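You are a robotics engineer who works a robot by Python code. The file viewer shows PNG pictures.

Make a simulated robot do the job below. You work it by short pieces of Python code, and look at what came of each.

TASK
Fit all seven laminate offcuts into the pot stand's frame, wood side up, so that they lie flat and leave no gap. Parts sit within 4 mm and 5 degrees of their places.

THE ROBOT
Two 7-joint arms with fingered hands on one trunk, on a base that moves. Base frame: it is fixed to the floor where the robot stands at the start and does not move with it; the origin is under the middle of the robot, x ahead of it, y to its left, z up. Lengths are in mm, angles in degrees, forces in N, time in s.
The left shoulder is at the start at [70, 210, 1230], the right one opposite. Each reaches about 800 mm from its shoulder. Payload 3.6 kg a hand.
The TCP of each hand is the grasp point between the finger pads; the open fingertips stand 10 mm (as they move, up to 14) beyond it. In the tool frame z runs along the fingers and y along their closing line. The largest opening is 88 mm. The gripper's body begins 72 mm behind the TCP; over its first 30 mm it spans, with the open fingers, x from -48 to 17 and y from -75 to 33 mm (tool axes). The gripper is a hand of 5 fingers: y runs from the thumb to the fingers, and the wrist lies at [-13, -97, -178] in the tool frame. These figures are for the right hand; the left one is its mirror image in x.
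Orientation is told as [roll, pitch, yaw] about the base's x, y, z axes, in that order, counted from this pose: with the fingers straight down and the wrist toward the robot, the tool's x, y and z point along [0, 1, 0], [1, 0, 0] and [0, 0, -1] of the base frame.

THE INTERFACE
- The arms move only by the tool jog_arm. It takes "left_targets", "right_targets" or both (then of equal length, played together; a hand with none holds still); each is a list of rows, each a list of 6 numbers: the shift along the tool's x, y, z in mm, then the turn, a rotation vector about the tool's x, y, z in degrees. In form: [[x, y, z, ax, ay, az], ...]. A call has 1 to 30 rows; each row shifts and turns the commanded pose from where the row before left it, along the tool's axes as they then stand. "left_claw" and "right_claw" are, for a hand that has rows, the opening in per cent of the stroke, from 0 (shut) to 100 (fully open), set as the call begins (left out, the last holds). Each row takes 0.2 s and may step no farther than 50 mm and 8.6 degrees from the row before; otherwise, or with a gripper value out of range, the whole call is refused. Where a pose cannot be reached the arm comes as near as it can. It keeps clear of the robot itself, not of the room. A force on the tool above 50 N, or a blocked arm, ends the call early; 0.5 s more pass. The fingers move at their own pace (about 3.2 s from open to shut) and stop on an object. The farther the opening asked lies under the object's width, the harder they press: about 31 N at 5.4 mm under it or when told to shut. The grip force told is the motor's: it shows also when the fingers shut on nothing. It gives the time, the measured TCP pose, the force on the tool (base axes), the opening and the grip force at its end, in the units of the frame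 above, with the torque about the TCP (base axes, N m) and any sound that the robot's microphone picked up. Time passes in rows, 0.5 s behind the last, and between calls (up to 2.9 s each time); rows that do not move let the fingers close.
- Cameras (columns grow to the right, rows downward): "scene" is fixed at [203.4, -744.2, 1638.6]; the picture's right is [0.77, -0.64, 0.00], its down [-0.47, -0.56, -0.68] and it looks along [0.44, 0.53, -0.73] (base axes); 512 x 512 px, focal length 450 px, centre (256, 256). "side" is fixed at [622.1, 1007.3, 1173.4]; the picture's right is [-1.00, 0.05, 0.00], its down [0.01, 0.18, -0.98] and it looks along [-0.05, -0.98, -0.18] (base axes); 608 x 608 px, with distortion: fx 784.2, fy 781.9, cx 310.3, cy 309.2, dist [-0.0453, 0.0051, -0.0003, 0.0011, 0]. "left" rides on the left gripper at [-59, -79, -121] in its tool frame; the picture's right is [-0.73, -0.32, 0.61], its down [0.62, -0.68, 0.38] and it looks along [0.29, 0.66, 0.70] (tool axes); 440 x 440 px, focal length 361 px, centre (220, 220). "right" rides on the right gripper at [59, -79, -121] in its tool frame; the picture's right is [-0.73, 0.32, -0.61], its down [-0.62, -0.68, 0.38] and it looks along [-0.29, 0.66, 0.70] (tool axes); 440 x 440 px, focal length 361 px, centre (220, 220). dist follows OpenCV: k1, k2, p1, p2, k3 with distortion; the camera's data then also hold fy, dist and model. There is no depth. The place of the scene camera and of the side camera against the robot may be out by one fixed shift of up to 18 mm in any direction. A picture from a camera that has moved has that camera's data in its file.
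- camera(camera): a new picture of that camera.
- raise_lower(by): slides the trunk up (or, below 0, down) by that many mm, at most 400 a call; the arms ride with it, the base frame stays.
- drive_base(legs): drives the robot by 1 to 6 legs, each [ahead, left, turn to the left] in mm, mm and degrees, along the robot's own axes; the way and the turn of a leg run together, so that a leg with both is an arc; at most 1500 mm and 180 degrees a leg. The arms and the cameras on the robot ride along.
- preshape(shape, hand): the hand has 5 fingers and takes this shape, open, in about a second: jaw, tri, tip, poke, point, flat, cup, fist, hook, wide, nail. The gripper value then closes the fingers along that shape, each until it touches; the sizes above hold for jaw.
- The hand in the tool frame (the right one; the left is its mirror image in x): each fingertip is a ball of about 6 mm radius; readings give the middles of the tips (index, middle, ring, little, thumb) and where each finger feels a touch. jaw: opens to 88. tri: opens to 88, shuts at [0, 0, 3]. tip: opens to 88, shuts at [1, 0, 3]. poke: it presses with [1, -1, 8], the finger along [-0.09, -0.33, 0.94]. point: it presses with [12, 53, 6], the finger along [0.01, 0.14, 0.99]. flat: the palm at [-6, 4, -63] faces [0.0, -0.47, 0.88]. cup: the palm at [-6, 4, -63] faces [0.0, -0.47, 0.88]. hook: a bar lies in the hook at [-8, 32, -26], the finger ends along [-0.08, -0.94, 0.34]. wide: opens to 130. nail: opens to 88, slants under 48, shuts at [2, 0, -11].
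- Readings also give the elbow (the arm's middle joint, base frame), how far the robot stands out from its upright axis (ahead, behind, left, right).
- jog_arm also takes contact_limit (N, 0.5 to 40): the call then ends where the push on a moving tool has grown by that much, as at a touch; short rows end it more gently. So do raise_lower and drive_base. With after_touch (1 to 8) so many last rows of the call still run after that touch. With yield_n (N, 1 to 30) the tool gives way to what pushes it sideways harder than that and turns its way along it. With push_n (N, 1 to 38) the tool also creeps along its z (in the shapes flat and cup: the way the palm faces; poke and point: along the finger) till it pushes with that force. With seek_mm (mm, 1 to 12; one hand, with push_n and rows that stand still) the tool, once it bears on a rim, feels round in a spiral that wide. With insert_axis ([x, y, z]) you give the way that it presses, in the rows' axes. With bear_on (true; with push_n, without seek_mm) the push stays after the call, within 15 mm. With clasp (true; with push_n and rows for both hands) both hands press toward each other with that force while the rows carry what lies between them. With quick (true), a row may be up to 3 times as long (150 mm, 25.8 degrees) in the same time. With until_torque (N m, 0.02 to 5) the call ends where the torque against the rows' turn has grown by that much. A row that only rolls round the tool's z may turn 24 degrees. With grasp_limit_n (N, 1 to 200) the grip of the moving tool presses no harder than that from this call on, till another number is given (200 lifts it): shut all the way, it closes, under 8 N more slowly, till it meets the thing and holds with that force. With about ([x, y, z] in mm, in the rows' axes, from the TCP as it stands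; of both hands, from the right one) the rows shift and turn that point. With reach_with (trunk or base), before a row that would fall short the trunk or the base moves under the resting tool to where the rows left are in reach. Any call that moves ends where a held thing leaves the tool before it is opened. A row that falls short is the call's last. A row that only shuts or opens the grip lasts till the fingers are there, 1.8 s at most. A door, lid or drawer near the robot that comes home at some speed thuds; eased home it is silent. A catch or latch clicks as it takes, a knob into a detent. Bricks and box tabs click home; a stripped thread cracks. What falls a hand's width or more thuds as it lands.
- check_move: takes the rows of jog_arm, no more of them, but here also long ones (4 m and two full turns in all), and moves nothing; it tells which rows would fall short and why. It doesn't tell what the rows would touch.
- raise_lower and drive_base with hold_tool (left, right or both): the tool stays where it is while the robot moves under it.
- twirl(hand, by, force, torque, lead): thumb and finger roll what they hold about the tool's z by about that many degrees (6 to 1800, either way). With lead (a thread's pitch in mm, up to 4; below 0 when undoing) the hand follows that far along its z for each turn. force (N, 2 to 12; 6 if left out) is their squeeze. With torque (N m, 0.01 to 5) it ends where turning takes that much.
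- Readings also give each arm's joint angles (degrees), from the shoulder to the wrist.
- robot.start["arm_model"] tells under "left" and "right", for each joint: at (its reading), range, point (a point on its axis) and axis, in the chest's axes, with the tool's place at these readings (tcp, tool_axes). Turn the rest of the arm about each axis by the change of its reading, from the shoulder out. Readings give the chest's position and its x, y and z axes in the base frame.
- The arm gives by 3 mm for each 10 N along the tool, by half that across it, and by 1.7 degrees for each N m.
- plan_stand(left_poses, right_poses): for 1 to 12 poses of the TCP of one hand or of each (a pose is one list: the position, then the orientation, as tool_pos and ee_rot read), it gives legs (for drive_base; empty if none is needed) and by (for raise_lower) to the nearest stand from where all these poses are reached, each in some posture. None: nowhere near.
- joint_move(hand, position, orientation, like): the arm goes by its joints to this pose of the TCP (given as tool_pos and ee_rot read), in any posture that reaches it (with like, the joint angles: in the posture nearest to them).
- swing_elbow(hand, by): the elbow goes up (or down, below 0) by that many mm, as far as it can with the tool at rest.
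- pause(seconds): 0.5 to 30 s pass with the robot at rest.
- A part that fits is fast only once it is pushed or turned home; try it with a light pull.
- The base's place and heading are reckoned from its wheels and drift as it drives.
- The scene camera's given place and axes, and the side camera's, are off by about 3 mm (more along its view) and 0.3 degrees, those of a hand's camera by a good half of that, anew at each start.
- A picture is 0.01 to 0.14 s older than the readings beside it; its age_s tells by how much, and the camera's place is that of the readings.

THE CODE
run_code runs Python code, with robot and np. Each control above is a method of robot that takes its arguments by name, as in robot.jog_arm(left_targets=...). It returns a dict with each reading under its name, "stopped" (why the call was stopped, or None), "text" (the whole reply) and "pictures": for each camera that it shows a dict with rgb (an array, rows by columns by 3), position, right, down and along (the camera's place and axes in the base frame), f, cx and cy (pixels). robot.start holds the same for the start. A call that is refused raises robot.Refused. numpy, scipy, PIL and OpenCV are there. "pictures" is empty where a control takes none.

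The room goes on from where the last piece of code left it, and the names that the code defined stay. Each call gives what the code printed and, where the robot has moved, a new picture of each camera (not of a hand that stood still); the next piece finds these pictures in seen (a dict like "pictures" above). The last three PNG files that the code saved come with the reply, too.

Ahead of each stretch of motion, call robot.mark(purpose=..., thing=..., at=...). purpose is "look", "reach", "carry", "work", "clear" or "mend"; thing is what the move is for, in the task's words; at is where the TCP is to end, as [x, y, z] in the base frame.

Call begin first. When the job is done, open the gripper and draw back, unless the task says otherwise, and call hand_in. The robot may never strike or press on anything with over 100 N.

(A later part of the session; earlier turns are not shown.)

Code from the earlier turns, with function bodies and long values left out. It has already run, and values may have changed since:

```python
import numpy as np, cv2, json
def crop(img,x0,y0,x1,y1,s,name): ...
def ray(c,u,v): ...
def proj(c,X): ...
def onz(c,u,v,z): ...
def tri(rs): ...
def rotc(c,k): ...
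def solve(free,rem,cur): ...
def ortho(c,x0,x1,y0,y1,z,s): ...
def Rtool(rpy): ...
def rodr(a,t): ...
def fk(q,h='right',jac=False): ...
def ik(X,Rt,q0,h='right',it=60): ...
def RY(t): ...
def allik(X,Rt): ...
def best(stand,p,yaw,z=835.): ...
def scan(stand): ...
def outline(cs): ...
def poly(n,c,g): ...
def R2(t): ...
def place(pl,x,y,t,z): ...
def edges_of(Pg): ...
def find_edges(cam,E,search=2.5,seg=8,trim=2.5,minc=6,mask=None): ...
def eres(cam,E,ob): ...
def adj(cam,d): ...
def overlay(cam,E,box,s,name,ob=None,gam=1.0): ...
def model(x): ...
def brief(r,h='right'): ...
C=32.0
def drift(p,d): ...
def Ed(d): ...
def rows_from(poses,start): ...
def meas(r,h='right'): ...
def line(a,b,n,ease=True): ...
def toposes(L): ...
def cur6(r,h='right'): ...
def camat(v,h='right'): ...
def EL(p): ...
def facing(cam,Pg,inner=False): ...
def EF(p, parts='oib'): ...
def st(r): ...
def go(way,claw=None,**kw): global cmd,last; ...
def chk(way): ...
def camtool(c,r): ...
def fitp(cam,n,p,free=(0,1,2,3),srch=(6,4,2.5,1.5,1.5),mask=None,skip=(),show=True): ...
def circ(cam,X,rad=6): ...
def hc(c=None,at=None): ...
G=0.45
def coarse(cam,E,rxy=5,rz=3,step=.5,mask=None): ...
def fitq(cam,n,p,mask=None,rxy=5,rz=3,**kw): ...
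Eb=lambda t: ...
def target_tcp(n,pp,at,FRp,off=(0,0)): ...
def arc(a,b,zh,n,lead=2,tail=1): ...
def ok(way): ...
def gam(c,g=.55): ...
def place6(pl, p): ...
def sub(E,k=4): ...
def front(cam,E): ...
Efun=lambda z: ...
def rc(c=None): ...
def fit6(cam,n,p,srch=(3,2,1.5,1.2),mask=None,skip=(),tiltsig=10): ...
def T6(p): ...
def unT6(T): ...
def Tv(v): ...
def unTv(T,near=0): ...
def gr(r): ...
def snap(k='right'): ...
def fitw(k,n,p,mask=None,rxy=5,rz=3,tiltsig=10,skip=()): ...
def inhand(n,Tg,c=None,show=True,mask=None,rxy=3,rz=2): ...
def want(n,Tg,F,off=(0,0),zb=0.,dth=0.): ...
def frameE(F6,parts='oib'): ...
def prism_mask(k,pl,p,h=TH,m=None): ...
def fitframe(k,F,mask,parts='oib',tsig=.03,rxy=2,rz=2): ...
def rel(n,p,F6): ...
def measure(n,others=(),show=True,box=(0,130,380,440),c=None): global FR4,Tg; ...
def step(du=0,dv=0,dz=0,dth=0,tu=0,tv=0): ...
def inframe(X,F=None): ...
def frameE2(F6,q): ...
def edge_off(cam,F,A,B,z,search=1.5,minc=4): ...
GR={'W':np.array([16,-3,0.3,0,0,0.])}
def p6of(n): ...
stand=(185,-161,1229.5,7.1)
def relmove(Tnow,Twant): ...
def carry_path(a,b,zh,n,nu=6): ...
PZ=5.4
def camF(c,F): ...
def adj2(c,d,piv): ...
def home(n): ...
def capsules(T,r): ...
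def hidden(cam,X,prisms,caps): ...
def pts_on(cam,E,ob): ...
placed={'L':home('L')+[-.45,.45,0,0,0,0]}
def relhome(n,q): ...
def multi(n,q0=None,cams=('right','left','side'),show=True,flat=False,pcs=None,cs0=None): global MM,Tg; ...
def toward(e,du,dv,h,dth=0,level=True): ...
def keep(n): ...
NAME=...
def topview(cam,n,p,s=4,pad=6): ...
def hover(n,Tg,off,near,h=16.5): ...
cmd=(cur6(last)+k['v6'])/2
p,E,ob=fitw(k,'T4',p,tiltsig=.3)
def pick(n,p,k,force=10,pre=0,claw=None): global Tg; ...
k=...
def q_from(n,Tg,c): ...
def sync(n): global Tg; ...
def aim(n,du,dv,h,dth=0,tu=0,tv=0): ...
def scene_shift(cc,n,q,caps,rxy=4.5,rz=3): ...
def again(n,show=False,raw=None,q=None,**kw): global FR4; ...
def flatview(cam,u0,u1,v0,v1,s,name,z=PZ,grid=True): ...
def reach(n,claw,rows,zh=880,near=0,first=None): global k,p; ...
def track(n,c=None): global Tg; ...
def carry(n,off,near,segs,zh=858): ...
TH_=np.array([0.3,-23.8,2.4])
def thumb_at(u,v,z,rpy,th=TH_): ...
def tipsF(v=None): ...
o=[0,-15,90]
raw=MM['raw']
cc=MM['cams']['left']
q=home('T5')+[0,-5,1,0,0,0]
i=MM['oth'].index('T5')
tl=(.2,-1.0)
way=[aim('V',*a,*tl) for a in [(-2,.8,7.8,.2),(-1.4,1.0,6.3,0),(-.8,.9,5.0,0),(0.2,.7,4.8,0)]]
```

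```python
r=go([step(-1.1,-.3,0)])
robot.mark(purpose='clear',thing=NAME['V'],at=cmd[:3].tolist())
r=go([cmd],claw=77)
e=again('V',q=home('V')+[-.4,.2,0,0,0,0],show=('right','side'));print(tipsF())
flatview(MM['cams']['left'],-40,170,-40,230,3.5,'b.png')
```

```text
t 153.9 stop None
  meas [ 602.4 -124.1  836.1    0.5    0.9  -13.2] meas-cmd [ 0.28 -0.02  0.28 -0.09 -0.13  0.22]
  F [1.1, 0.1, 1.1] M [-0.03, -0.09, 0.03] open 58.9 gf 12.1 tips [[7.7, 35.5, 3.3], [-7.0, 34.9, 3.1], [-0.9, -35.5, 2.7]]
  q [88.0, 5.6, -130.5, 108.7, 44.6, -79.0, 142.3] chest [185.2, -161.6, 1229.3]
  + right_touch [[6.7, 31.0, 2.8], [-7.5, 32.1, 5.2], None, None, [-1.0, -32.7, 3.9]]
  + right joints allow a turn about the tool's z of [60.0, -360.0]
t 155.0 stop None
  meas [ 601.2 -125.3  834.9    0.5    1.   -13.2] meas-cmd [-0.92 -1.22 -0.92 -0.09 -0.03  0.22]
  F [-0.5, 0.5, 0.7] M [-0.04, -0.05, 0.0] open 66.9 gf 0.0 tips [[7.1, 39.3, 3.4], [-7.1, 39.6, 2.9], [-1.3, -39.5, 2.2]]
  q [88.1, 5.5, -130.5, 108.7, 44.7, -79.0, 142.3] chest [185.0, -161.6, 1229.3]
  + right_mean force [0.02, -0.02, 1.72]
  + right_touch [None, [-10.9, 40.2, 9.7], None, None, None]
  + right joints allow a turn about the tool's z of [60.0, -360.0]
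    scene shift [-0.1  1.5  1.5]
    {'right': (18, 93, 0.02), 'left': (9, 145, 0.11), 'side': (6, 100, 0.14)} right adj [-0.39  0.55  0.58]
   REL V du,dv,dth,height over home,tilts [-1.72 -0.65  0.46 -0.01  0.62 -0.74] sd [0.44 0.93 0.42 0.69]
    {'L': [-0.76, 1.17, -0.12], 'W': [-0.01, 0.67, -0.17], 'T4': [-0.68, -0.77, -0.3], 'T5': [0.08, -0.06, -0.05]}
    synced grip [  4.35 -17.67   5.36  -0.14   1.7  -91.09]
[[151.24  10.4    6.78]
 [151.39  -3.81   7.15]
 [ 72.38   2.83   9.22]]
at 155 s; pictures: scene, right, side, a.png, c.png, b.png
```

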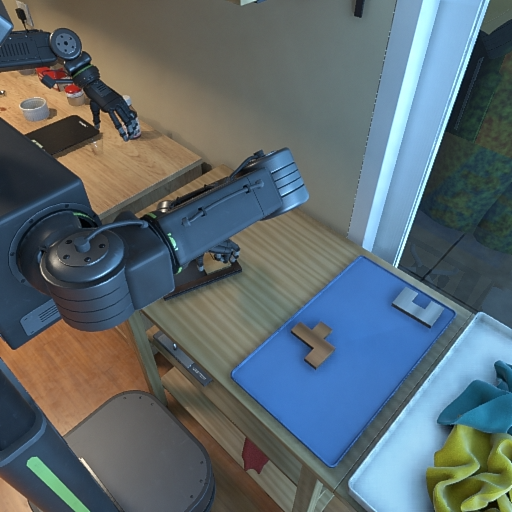

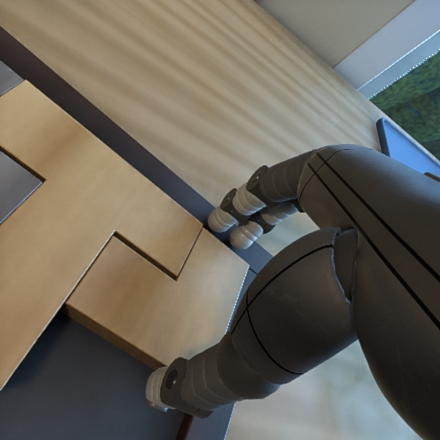

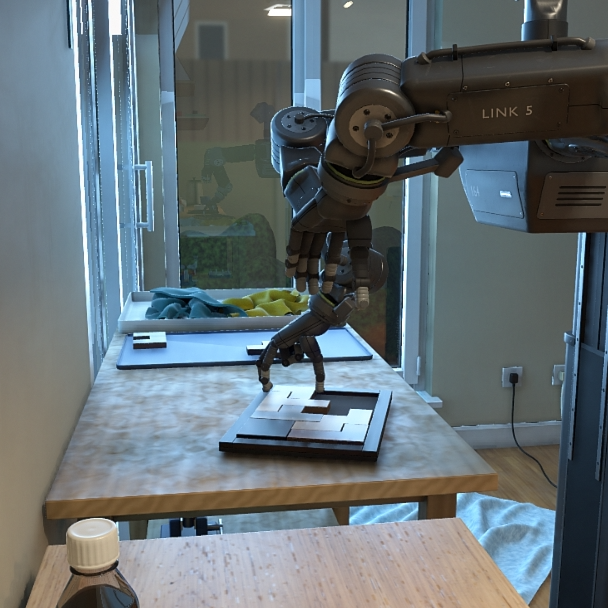

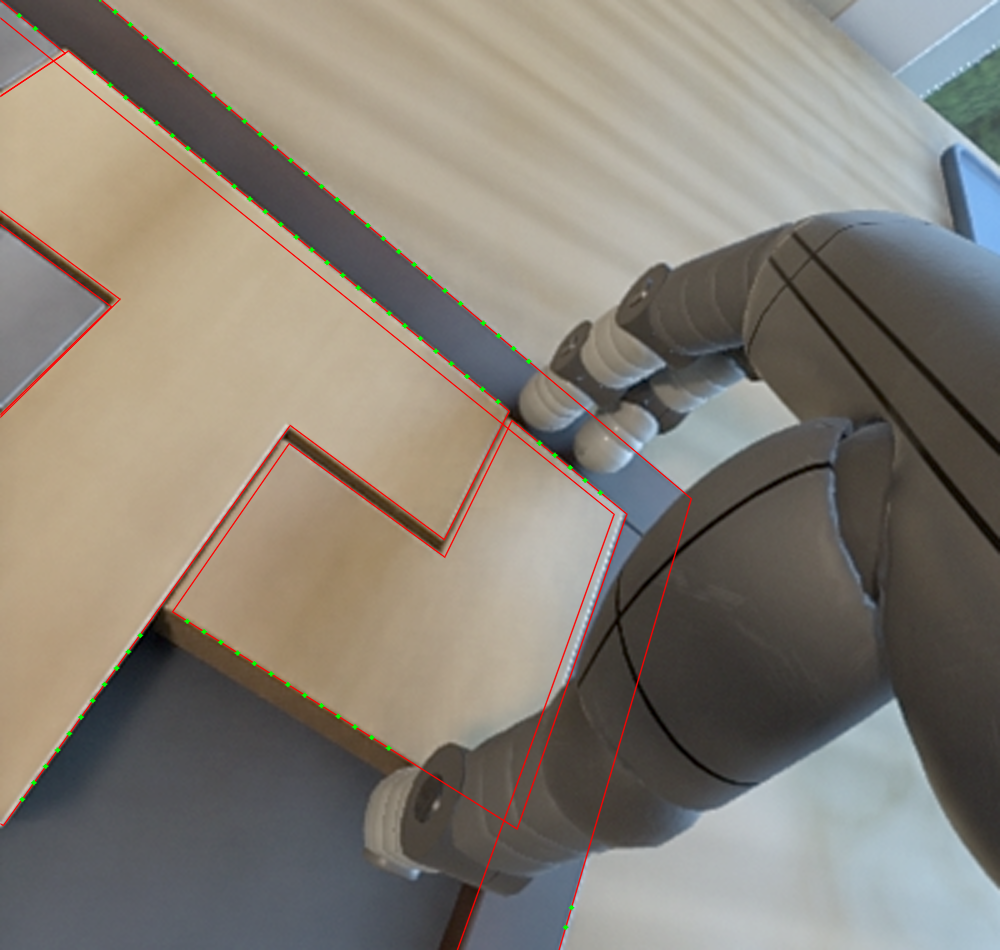

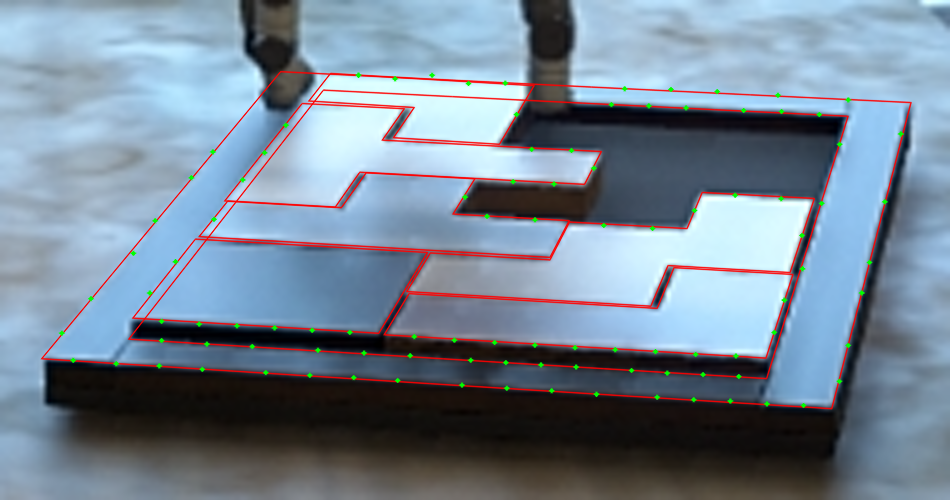

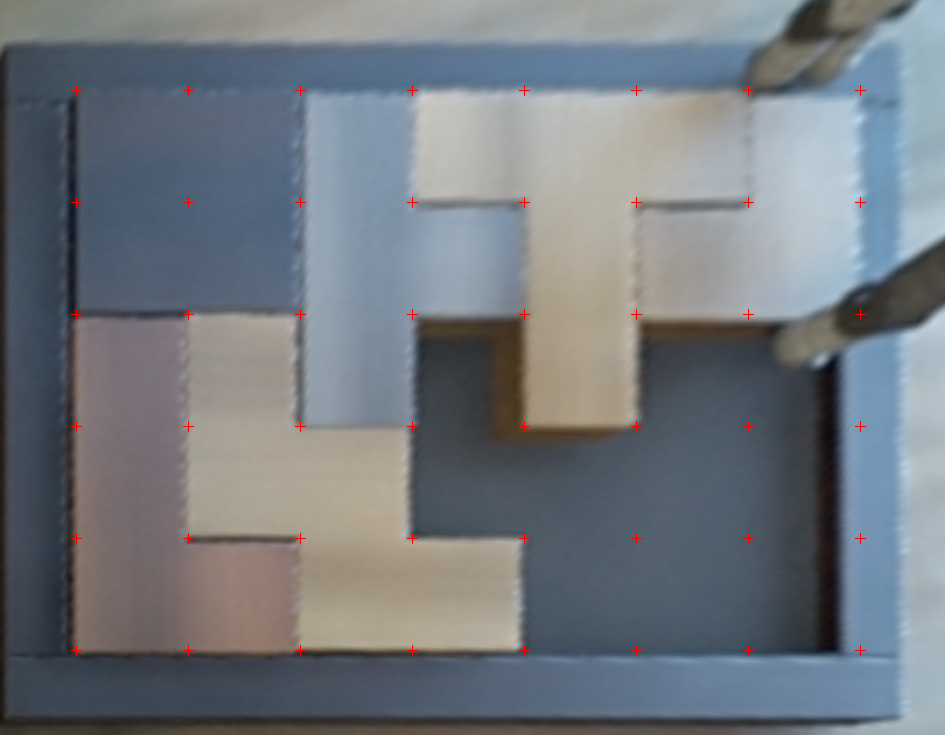

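```python
placed['V']=home('V')+[-1.4,.3,.2,0,0,0];placed['T5']=home('T5')+[.05,-.1,0,0,0,0];placed['T4']=home('T4')+[-.65,-.7,-.3,0,0,0]
robot.mark(purpose='clear',thing=NAME['V'],at=(cmd[:3]+[0,0,14]).tolist())
r=go([step(0,0,5),step(0,0,14)])
GR['U']=np.array([1.2,-.2,-.5,0,0,0.])
tgt=unTv(T6(p6of('U'))@Tv(GR['U']));print(best(stand,tgt[:2],tgt[5],827))
reach('U',48,20,near=0,first=[step(0,0,5)])
```

```text
t 156.0 stop None
  meas [ 602.2 -125.2  849.     0.5    1.1  -13.3] meas-cmd [ 0.08 -1.12 -0.82 -0.09  0.07  0.12]
  F [0.1, 0.6, -0.9] M [0.03, -0.02, 0.03] open 67.9 gf 0.0 tips [[7.0, 39.6, 3.2], [-6.9, 39.5, 2.9], [-0.9, -39.5, 3.3]]
  q [89.6, 6.4, -129.2, 110.7, 46.0, -79.9, 141.7] chest [185.3, -161.6, 1229.3]
  + right joints allow a turn about the tool's z of [70.0, -360.0]
(np.float64(17.01799495920659), array([  79.61,   45.8 , -126.38,   49.94,  125.8 ,  -16.07,  -13.16]), array([ 291.17, -412.19,  -58.03]))
[ 859.04 -512.08  846.7     0.      0.      9.25]
every row is in reach
t 161.4 stop None
  meas [ 858.1 -513.   846.8    0.     0.     9.2] meas-cmd [-0.94 -0.92  0.1   0.    0.   -0.05]
  F [0.5, -0.3, 0.7] M [0.0, -0.01, 0.0] open 41.3 gf 0.1 tips [[7.5, 27.4, 4.2], [-6.6, 26.3, 2.6], [-0.1, -26.9, 3.2]]
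  q [77.2, 51.0, -112.1, 55.9, 100.5, -21.9, 2.2] chest [185.3, -162.4, 1229.3]
  + right joints allow a turn about the tool's z of [0.0, 0.0]
[ 858.8  -512.61    9.28  826.81    0.05   -0.05] [ 857.82 -512.07    9.25  827.2     0.      0.  ] [ 0.48 -0.64  0.35  0.    0.1  -0.09] 
grip [ 0.72 -0.21 20.24 -0.03  0.16 -0.12] 59
at 161 s; pictures: scene, right, side, a.png
```

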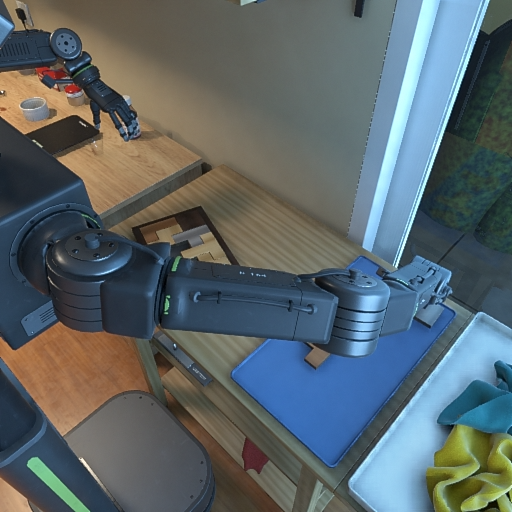

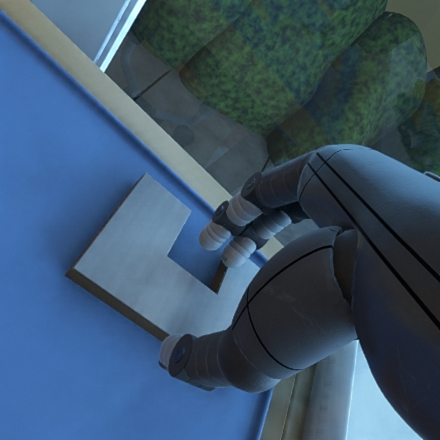

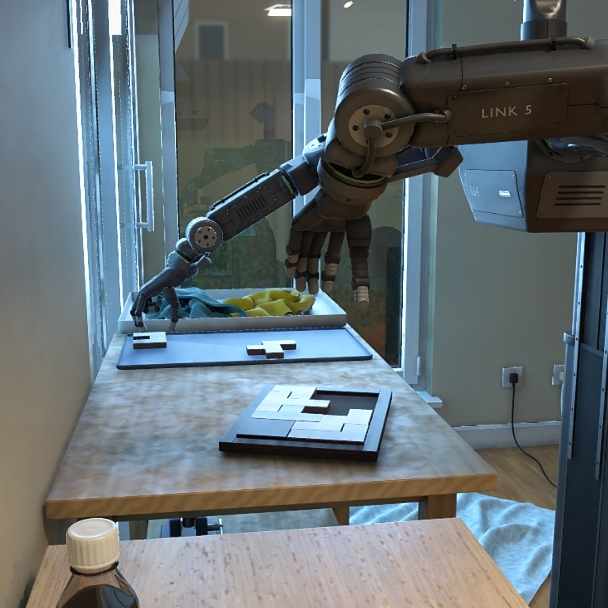

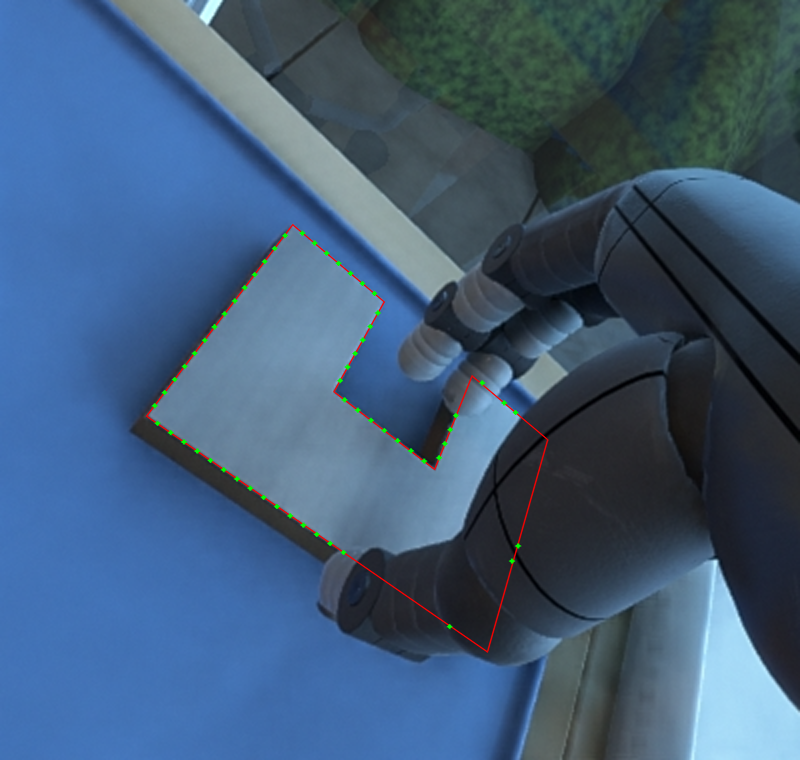

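```python
if pick('U',p,k,15):
    if carry('U',(-2.5,-1),80,(24,28)): e=again('U',show=True)
```

```text
t 163.0 stop None
  meas [ 857.9 -513.7  826.3    0.     0.1    9.2] meas-cmd [-1.67 -1.73  0.34  0.    0.2  -0.18]
  F [0.5, 0.8, 0.1] M [0.01, -0.01, 0.01] open 41.3 gf 0.1 tips [[7.5, 27.4, 4.2], [-6.6, 26.3, 2.6], [-0.1, -26.9, 3.2]]
  q [73.2, 49.2, -109.5, 52.1, 103.0, -20.8, -1.6] chest [185.3, -162.4, 1229.3]
  + right joints allow a turn about the tool's z of [0.0, 0.0]
   grip [-0.11  0.21  0.06 -0.1   0.34 -0.16] 67 0.07
t 165.2 stop None
  meas [ 857.8 -513.9  826.2   -0.1    0.1    9.2] meas-cmd [-1.77 -1.93  0.8  -0.1   0.2  -0.18]
  F [-0.6, 0.0, 0.2] M [-0.01, -0.01, 0.01] open 24.6 gf 15.1 tips [[7.1, 17.7, 3.3], [-8.0, 17.2, 2.4], [0.2, -20.3, 2.1]]
  q [73.2, 49.2, -109.6, 52.1, 103.0, -20.8, -1.6] chest [185.4, -162.4, 1229.3]
  + right_mean force [0.17, 0.14, -0.03]
  + right_touch [[7.4, 14.2, 3.3], [-8.8, 15.7, 3.1], None, None, [-0.1, -16.9, 2.3]]
  + right joints allow a turn about the tool's z of [0.0, 0.0]
   grip [ 1.63  0.59  0.01 -0.28  0.26 -0.49] 60 0.07
every row is in reach
t 170.6 stop None
  meas [ 710.2 -337.4  859.    -0.3    0.2   38.6] meas-cmd [-2.16  0.44  1.   -0.18  0.15 -0.08]
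  F [0.2, -0.5, 0.8] M [0.01, 0.0, 0.01] open 24.3 gf 14.7 tips [[6.7, 17.5, 4.1], [-8.0, 17.2, 2.4], [-1.8, -21.1, 1.7]]
  q [84.8, 59.9, -119.7, 104.3, 51.7, -24.3, 37.5] chest [184.4, -162.3, 1226.8]
  + right_touch [[6.9, 14.7, 4.0], [-8.0, 14.9, 2.9], None, None, [-1.1, -15.8, 2.2]]
  + right joints allow a turn about the tool's z of [160.0, 0.0]
   tracked grip [ 1.66  0.94  0.02 -0.5  -0.48 -1.49] 33 moved px [1.06 1.58] res 0.06
every row is in reach
t 177.3 stop None
  meas [ 518.3 -110.6  845.1   -0.4   -0.1   75.8] meas-cmd [-1.23 -0.56 -2.02  0.1   0.38 -0.21]
  F [0.6, 0.5, -1.2] M [0.02, -0.01, -0.01] open 24.2 gf 15.1 tips [[6.3, 17.2, 2.6], [-6.5, 16.9, 2.6], [0.4, -21.6, 1.9]]
  q [71.7, 33.1, -113.8, 121.7, 30.6, -40.9, 44.3] chest [183.6, -160.9, 1228.7]
  + right_touch [[6.9, 13.6, 2.0], [-6.5, 14.2, 1.3], None, None, [1.3, -16.8, 1.7]]
  + right joints allow a turn about the tool's z of [40.0, -30.0]
   tracked grip [ 2.14 -0.4   0.07 -1.26  0.42 -0.64] 33 moved px [1.68 3.67] res 0.02
    scene shift [-0.5  -0.1   0.75]
    {'right': (42, 149, 0.05), 'left': (22, 150, 0.09), 'side': (13, 102, 0.14)} right adj [-0.09 -0.31  0.26]
   REL U du,dv,dth,height over home,tilts [-4.08 -1.05 -1.14 14.91  0.38  0.6 ] sd [0.12 0.11 0.09 0.15]
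    {'L': [-0.55, 1.08, -0.08], 'W': [0.3, 0.62, -0.1], 'T4': [-0.76, -1.03, -0.34], 'T5': [0.24, 0.23, -0.18], 'V': [-1.53, 0.05, 0.1]}
    synced grip [ 2.45 -0.46 -0.48 -1.14  0.17 -0.57]
at 177 s; pictures: scene, right, side, a.png, b.png, c.png
```

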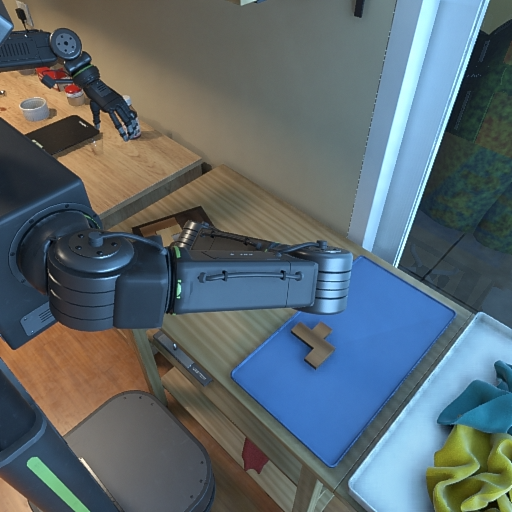

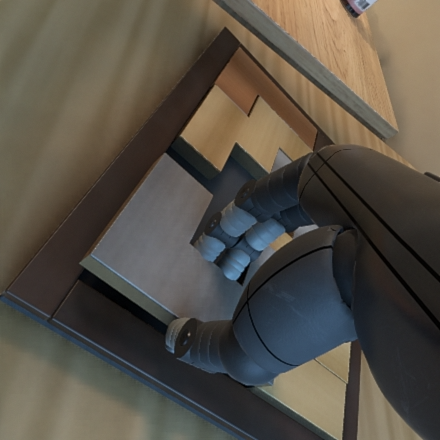

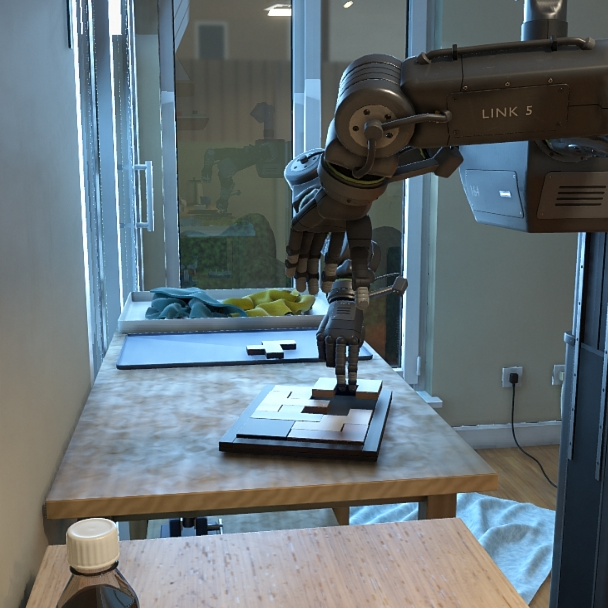

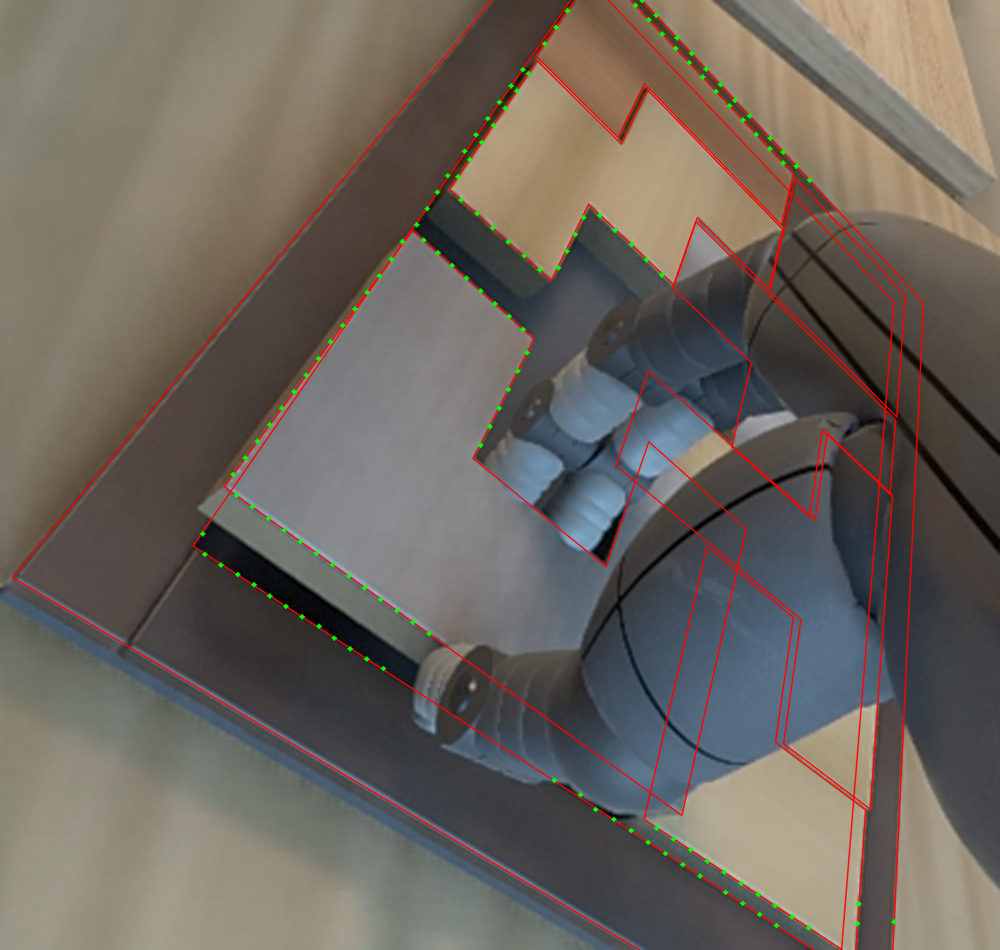

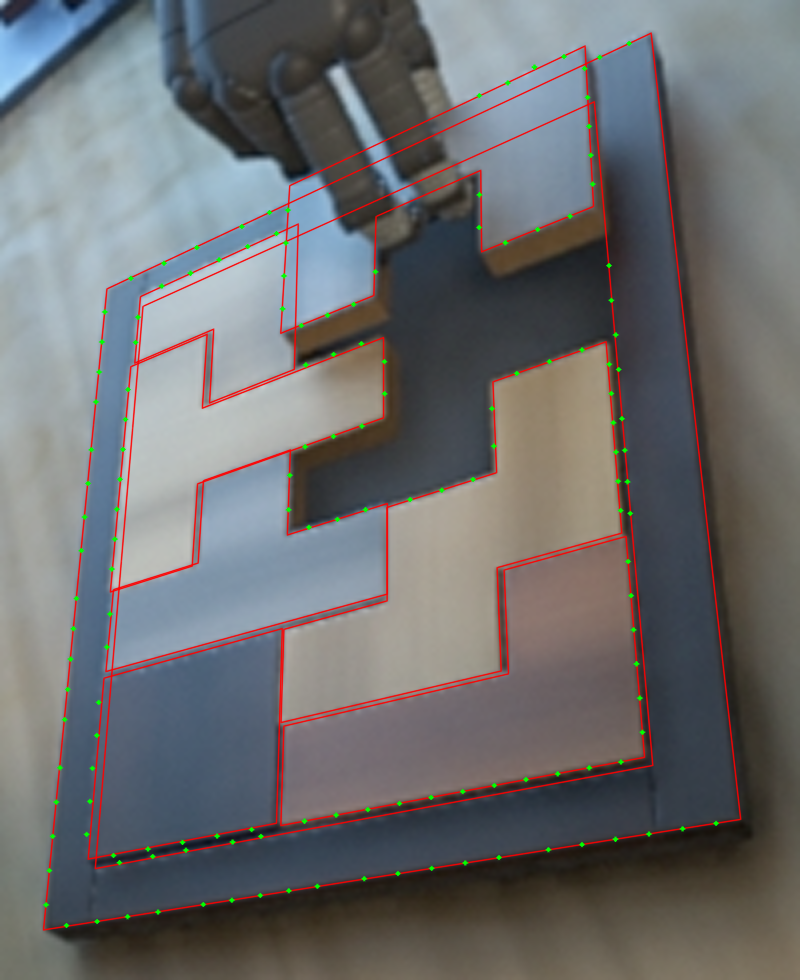

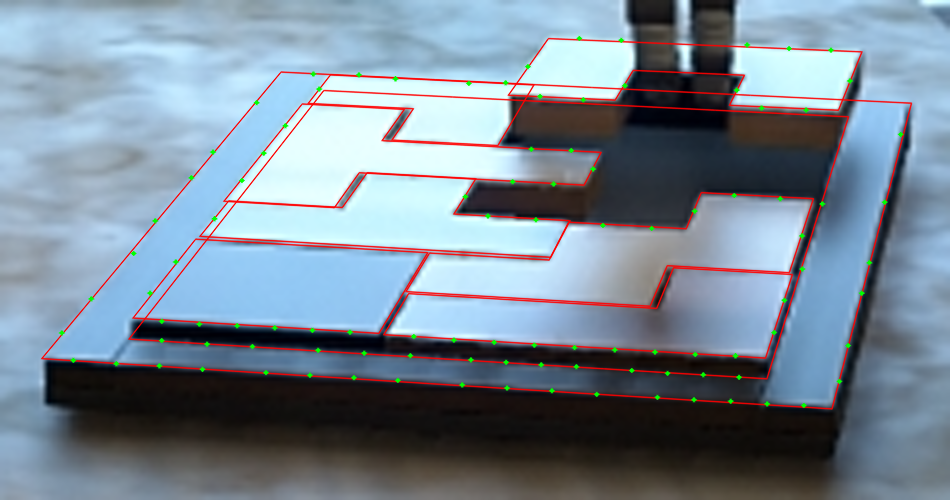

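```python
way=[aim('U',*a) for a in [(-3.3,-.9,13.2,-.4),(-2.8,-.8,11),(-2.3,-.5,8.8),(-.6,.1,8.2),(.9,.4,7.4),(.9,.4,5.8),(.8,.2,4.2)]]
r=go(way,contact_limit=4)
placed['V']=home('V')+[0,.1,0,0,0,0]
e=again('U',show=('right',));print(tipsF())
```

```text
t 179.1 stop None
  meas [ 525.1 -109.9  834.9   -1.2    0.    77.1] meas-cmd [ 0.33 -0.06 -1.59 -0.09  0.12 -0.05]
  F [0.9, 0.0, -0.4] M [-0.01, 0.0, 0.01] open 24.2 gf 15.0 tips [[6.3, 17.2, 2.6], [-6.5, 16.9, 2.6], [0.4, -21.6, 1.9]]
  q [71.4, 32.5, -114.7, 119.4, 30.6, -39.2, 42.4] chest [183.7, -160.8, 1228.7]
  + right_touch [[6.7, 14.2, 3.0], [-7.0, 13.5, 3.4], None, None, [0.2, -16.9, 2.9]]
  + right joints allow a turn about the tool's z of [50.0, -30.0]
    scene shift [-0.5 -1.3  0. ]
    {'right': (43, 191, 0.07), 'left': (21, 154, 0.12), 'side': (13, 104, 0.14)} right adj [-0.07 -0.66  0.29]
   REL U du,dv,dth,height over home,tilts [ 0.74 -0.54  0.28  4.8  -0.13  0.06] sd [0.05 0.11 0.09 0.16]
    {'L': [-0.94, 1.07, -0.1], 'W': [-0.07, 0.67, -0.14], 'T4': [-0.88, -1.06, -0.37], 'T5': [0.22, 0.08, -0.13], 'V': [0.19, 0.17, 0.25]}
    synced grip [ 2.44 -0.43 -0.38 -1.28  0.05 -0.63]
[[ 27.08  19.13   7.05]
 [ 39.88  18.76   7.33]
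 [ 32.72 -19.7    8.  ]]
at 179 s; pictures: scene, right, side, a.png
```

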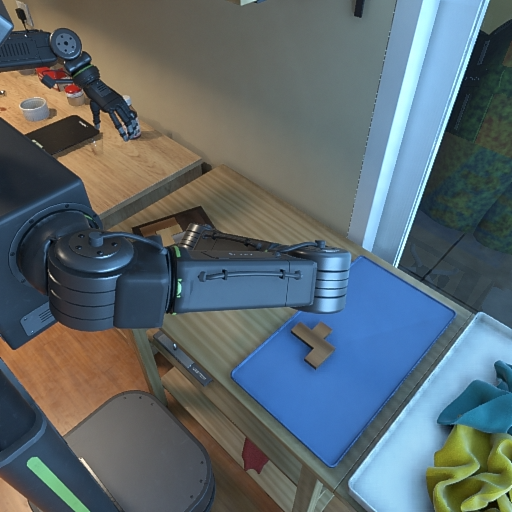

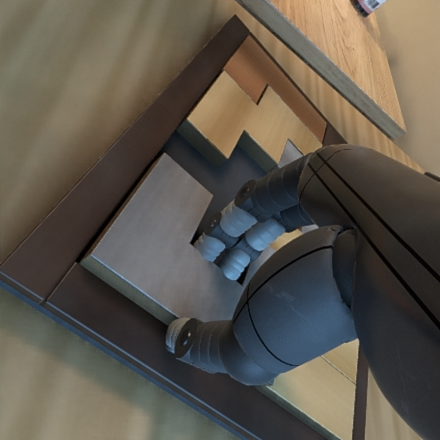

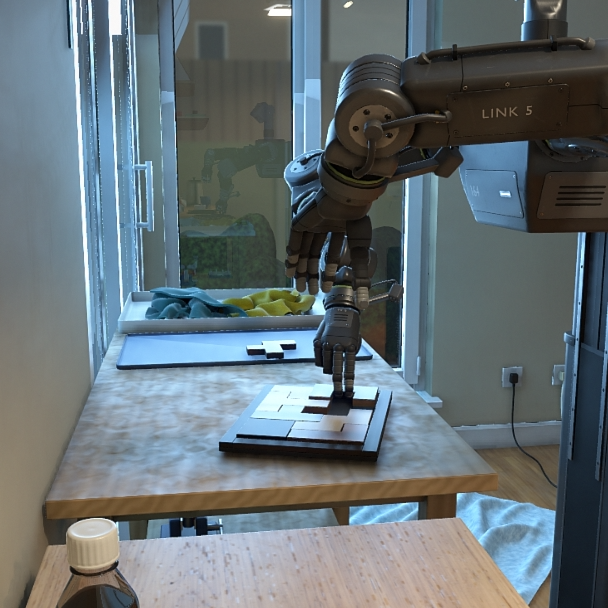

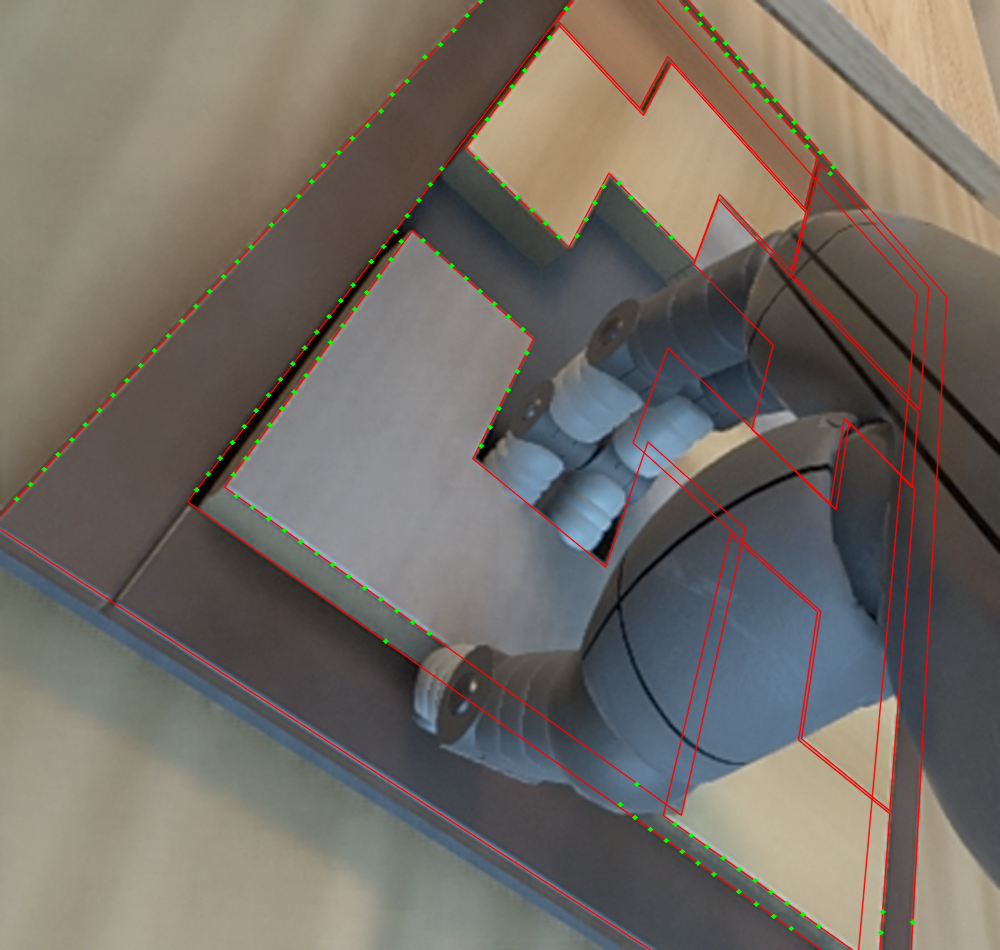

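```python
r=go([aim('U',.6,-.2,3.9,.1)])
robot.mark(purpose='clear',thing=NAME['U'],at=cmd[:3].tolist())
r=go([cmd],claw=40)
e=again('U',q=home('U')+[.5,-.2,0,0,0,0],show=('right',),flat=True);print(tipsF())
flatview(MM['cams']['left'],-40,170,-40,230,3.5,'b.png')
crop(MM['raw']['side']['rgb'],205,370,405,475,5,'c.png')
```

```text
t 179.4 stop None
  meas [ 525.1 -109.8  834.8   -1.2    0.    77.1] meas-cmd [ 0.42 -0.33 -0.77 -0.03  0.25  0.13]
  F [-0.9, -0.4, -0.2] M [-0.02, 0.01, 0.01] open 24.2 gf 14.7 tips [[6.3, 17.2, 2.6], [-6.5, 16.9, 2.6], [0.4, -21.6, 1.9]]
  q [71.4, 32.5, -114.7, 119.4, 30.6, -39.2, 42.4] chest [183.6, -160.8, 1228.8]
  + right_touch [[7.8, 14.4, 2.6], [-7.7, 14.3, 2.4], None, None, [1.5, -17.0, 2.5]]
  + right joints allow a turn about the tool's z of [50.0, -30.0]
t 180.6 stop None
  meas [ 525.3 -109.6  834.5   -1.2    0.1   77.1] meas-cmd [ 0.62 -0.13 -1.07 -0.03  0.35  0.13]
  F [0.8, 0.9, -0.7] M [-0.03, -0.03, -0.01] open 36.3 gf 0.0 tips [[7.6, 23.0, 3.6], [-6.7, 23.0, 2.9], [1.1, -27.4, 2.6]]
  q [71.4, 32.4, -114.7, 119.3, 30.7, -39.2, 42.3] chest [183.6, -160.8, 1228.7]
  + right_mean force [0.24, 0.55, 1.18]
  + right_touch [None, None, None, None, [3.3, -30.0, 9.8]]
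  + right joints allow a turn about the tool's z of [50.0, -30.0]
    scene shift [-0.5 -0.9  0. ]
    {'right': (50, 207, 0.08), 'left': (14, 144, 0.11), 'side': (10, 99, 0.13)} right adj [-0.1  -0.12 -0.02]
   REL U du,dv,dth,height over home,tilts [0.73 0.11 0.29 0.14 0.04 0.  ] sd [0.05 0.07 0.08 0.08]
    {'L': [-0.96, 1.04, -0.1], 'W': [-0.1, 0.63, -0.09], 'T4': [-0.87, -1.07, -0.37], 'T5': [0.2, 0.34, -0.24], 'V': [-0.07, 0.17, 0.23]}
    synced grip [ 2.19 -0.55  3.66 -1.25  0.2  -0.65]
[[ 25.96  25.34   5.36]
 [ 40.24  25.25   6.37]
 [ 32.12 -25.1    6.64]]
at 181 s; pictures: scene, right, side, a.png, b.png, c.png
```

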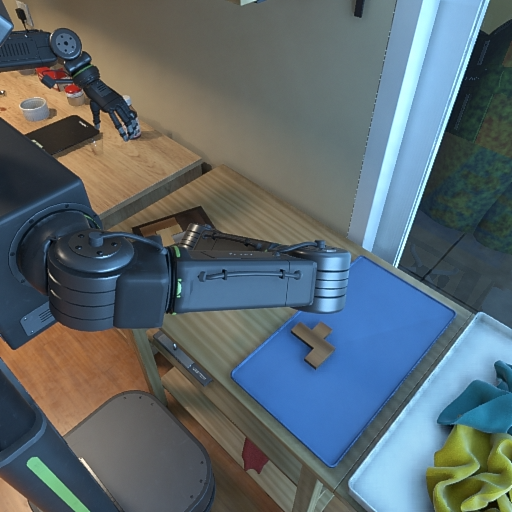

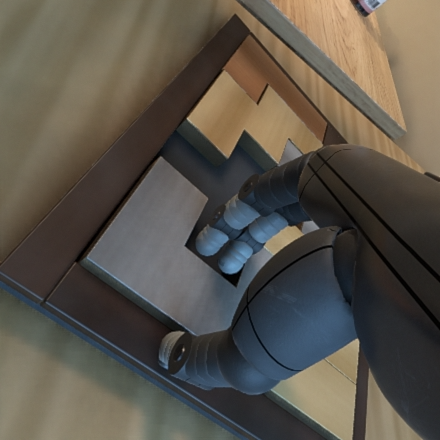

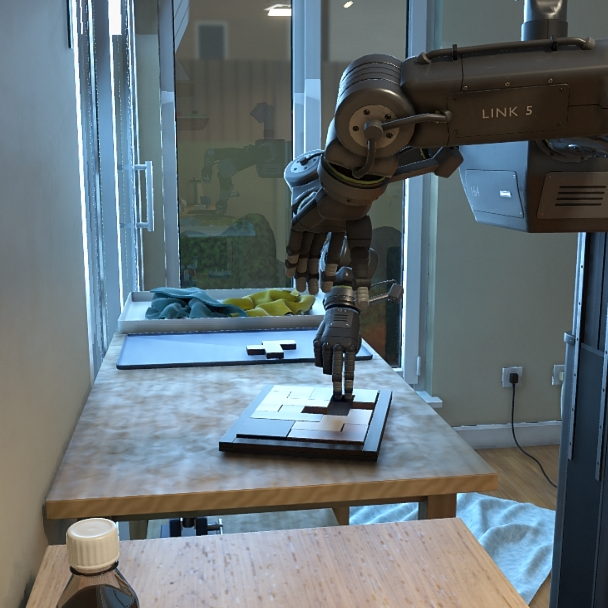

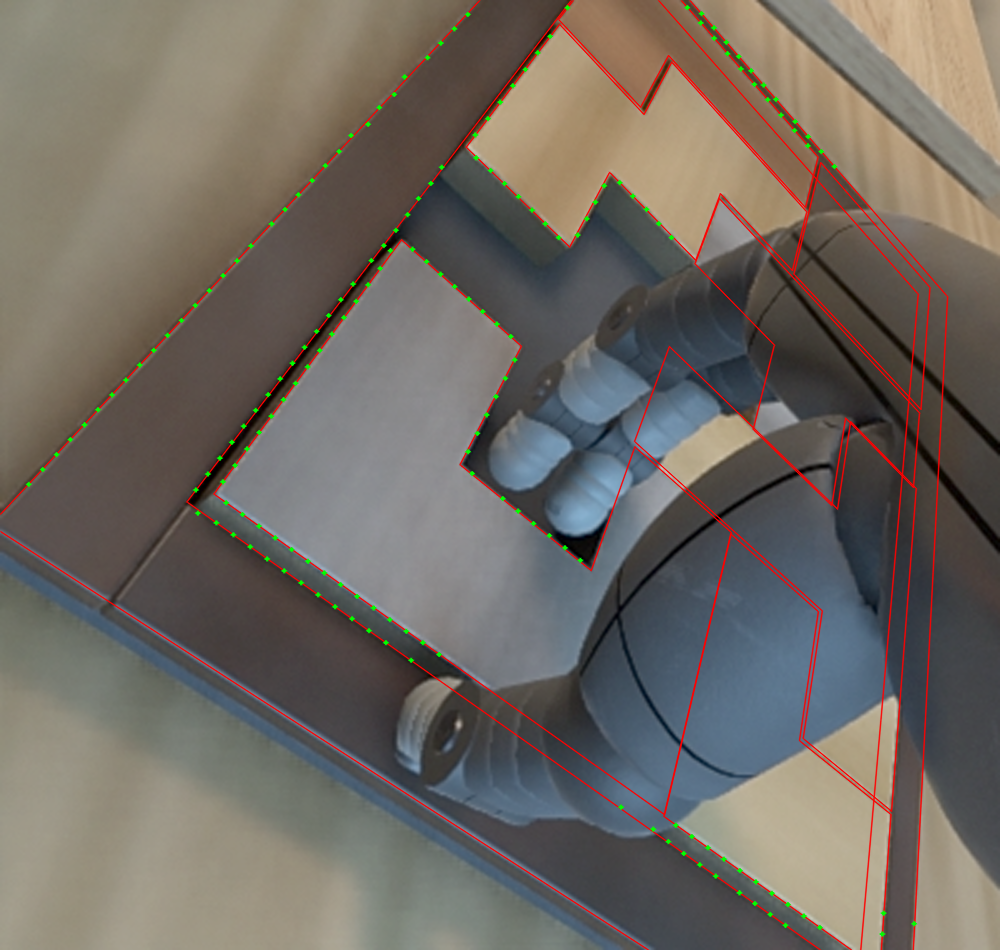

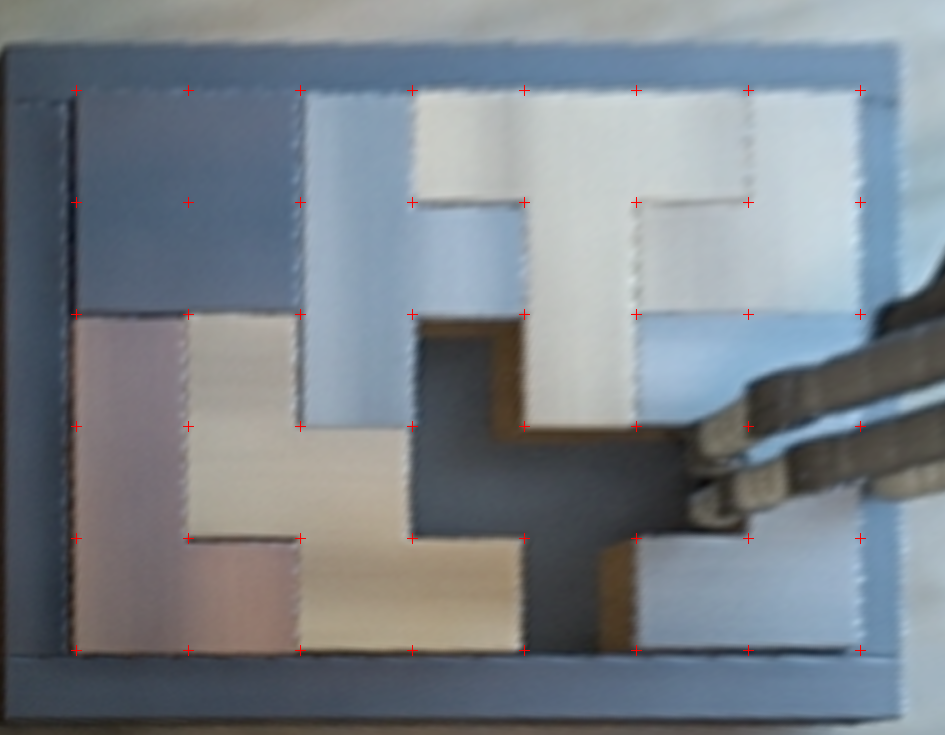

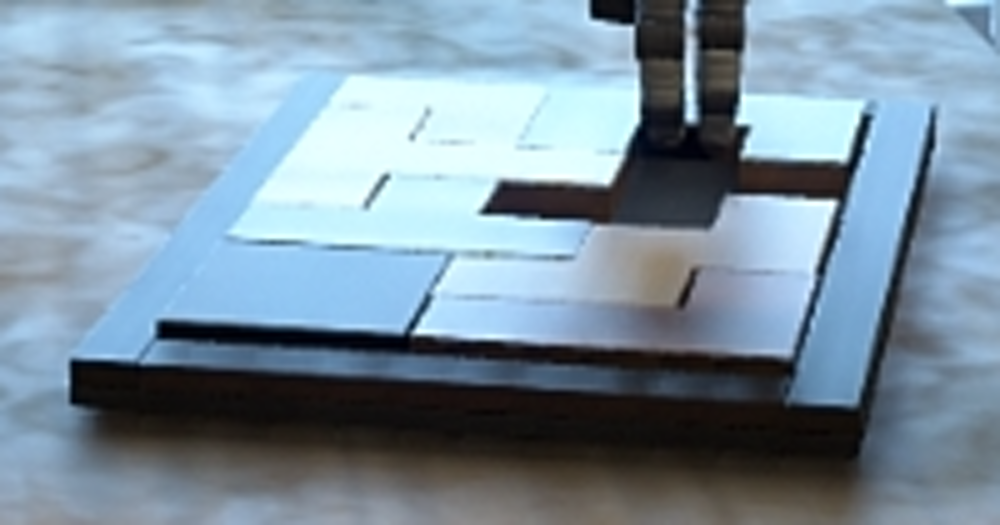

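```python
placed['U']=home('U')+[.73,.1,.28,0,0,0];placed['V']=home('V')+[0.05,.17,.2,0,0,0];placed['T5']=home('T5')+[.2,.2,-.15,0,0,0]
t0_=MM['Tt'][:3,:3]@TH_+MM['Tt'][:3,3]
way=[thumb_at(t0_[0],t0_[1],t0_[2]+5,[-1,-1,89.7]),thumb_at(t0_[0],t0_[1]+1,t0_[2]+12,[-.7,-4,90]),thumb_at(37,-5,PZ+17,[0,-8,90]),thumb_at(46,25,PZ+18,[0,-12,90]),thumb_at(55,55,PZ+17,o),thumb_at(63,82,PZ+15,o),thumb_at(68,99,PZ+11,o),thumb_at(70,103,PZ+4,o),thumb_at(71,105,PZ-1.5,o),thumb_at(74,107.8,PZ-2,o),thumb_at(76.7,109.7,PZ-2,o)]
if ok(way):
    robot.mark(purpose='mend',thing=NAME['T4'],at=way[-1][:3].tolist())
    r=go(way)
    e=again('T4',q=home('T4')+[.6,.2,0,0,0,0],flat=True);print(tipsF())
    flatview(MM['cams']['right'],-30,170,30,200,5,'a.png');flatview(MM['cams']['left'],-40,170,-40,230,3.5,'b.png')
```

```text
every row is in reach
t 183.3 stop None
  meas [594.8   7.2 836.8   0.1 -15.3  77.3] meas-cmd [-0.94 -0.34 -2.34  0.02  0.12 -0.01]
  F [-2.2, 0.0, 0.1] M [-0.05, 0.02, -0.01] open 35.8 gf 0.1 tips [[9.0, 24.8, 4.0], [-6.7, 23.0, 2.9], [1.2, -24.9, 1.8]]
  q [67.7, 18.3, -108.7, 94.7, 28.8, -19.9, 43.5] chest [183.3, -160.7, 1228.4]
  + right_touch [None, None, None, None, [-2.4, -23.0, 3.7]]
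  + right joints allow a turn about the tool's z of [70.0, -120.0]
    scene shift [ 0.3 -0.5 -1.5]
    {'right': (11, 120, 0.05), 'left': (4, 133, 0.14), 'side': (2, 97, 0.11)} right adj [ 0.04  0.1  -0.01]
   REL T4 du,dv,dth,height over home,tilts [ 0.54  0.25 -0.18  0.03 -0.    0.  ] sd [0.26 0.33 0.38 0.09]
    {'L': [-0.77, 0.95, -0.02], 'W': [0.24, 0.75, -0.08], 'T5': [-0.16, 0.09, -0.09], 'V': [0.11, -0.01, 0.22], 'U': [0.68, -0.14, 0.16]}
    synced grip [-19.81   3.94   7.02   0.   -15.22  90.04]
[[ 67.84 157.25  15.09]
 [ 83.53 155.19  15.68]
 [ 75.52 108.7    4.17]]
at 183 s; pictures: scene, right, side, a.png, b.png
```

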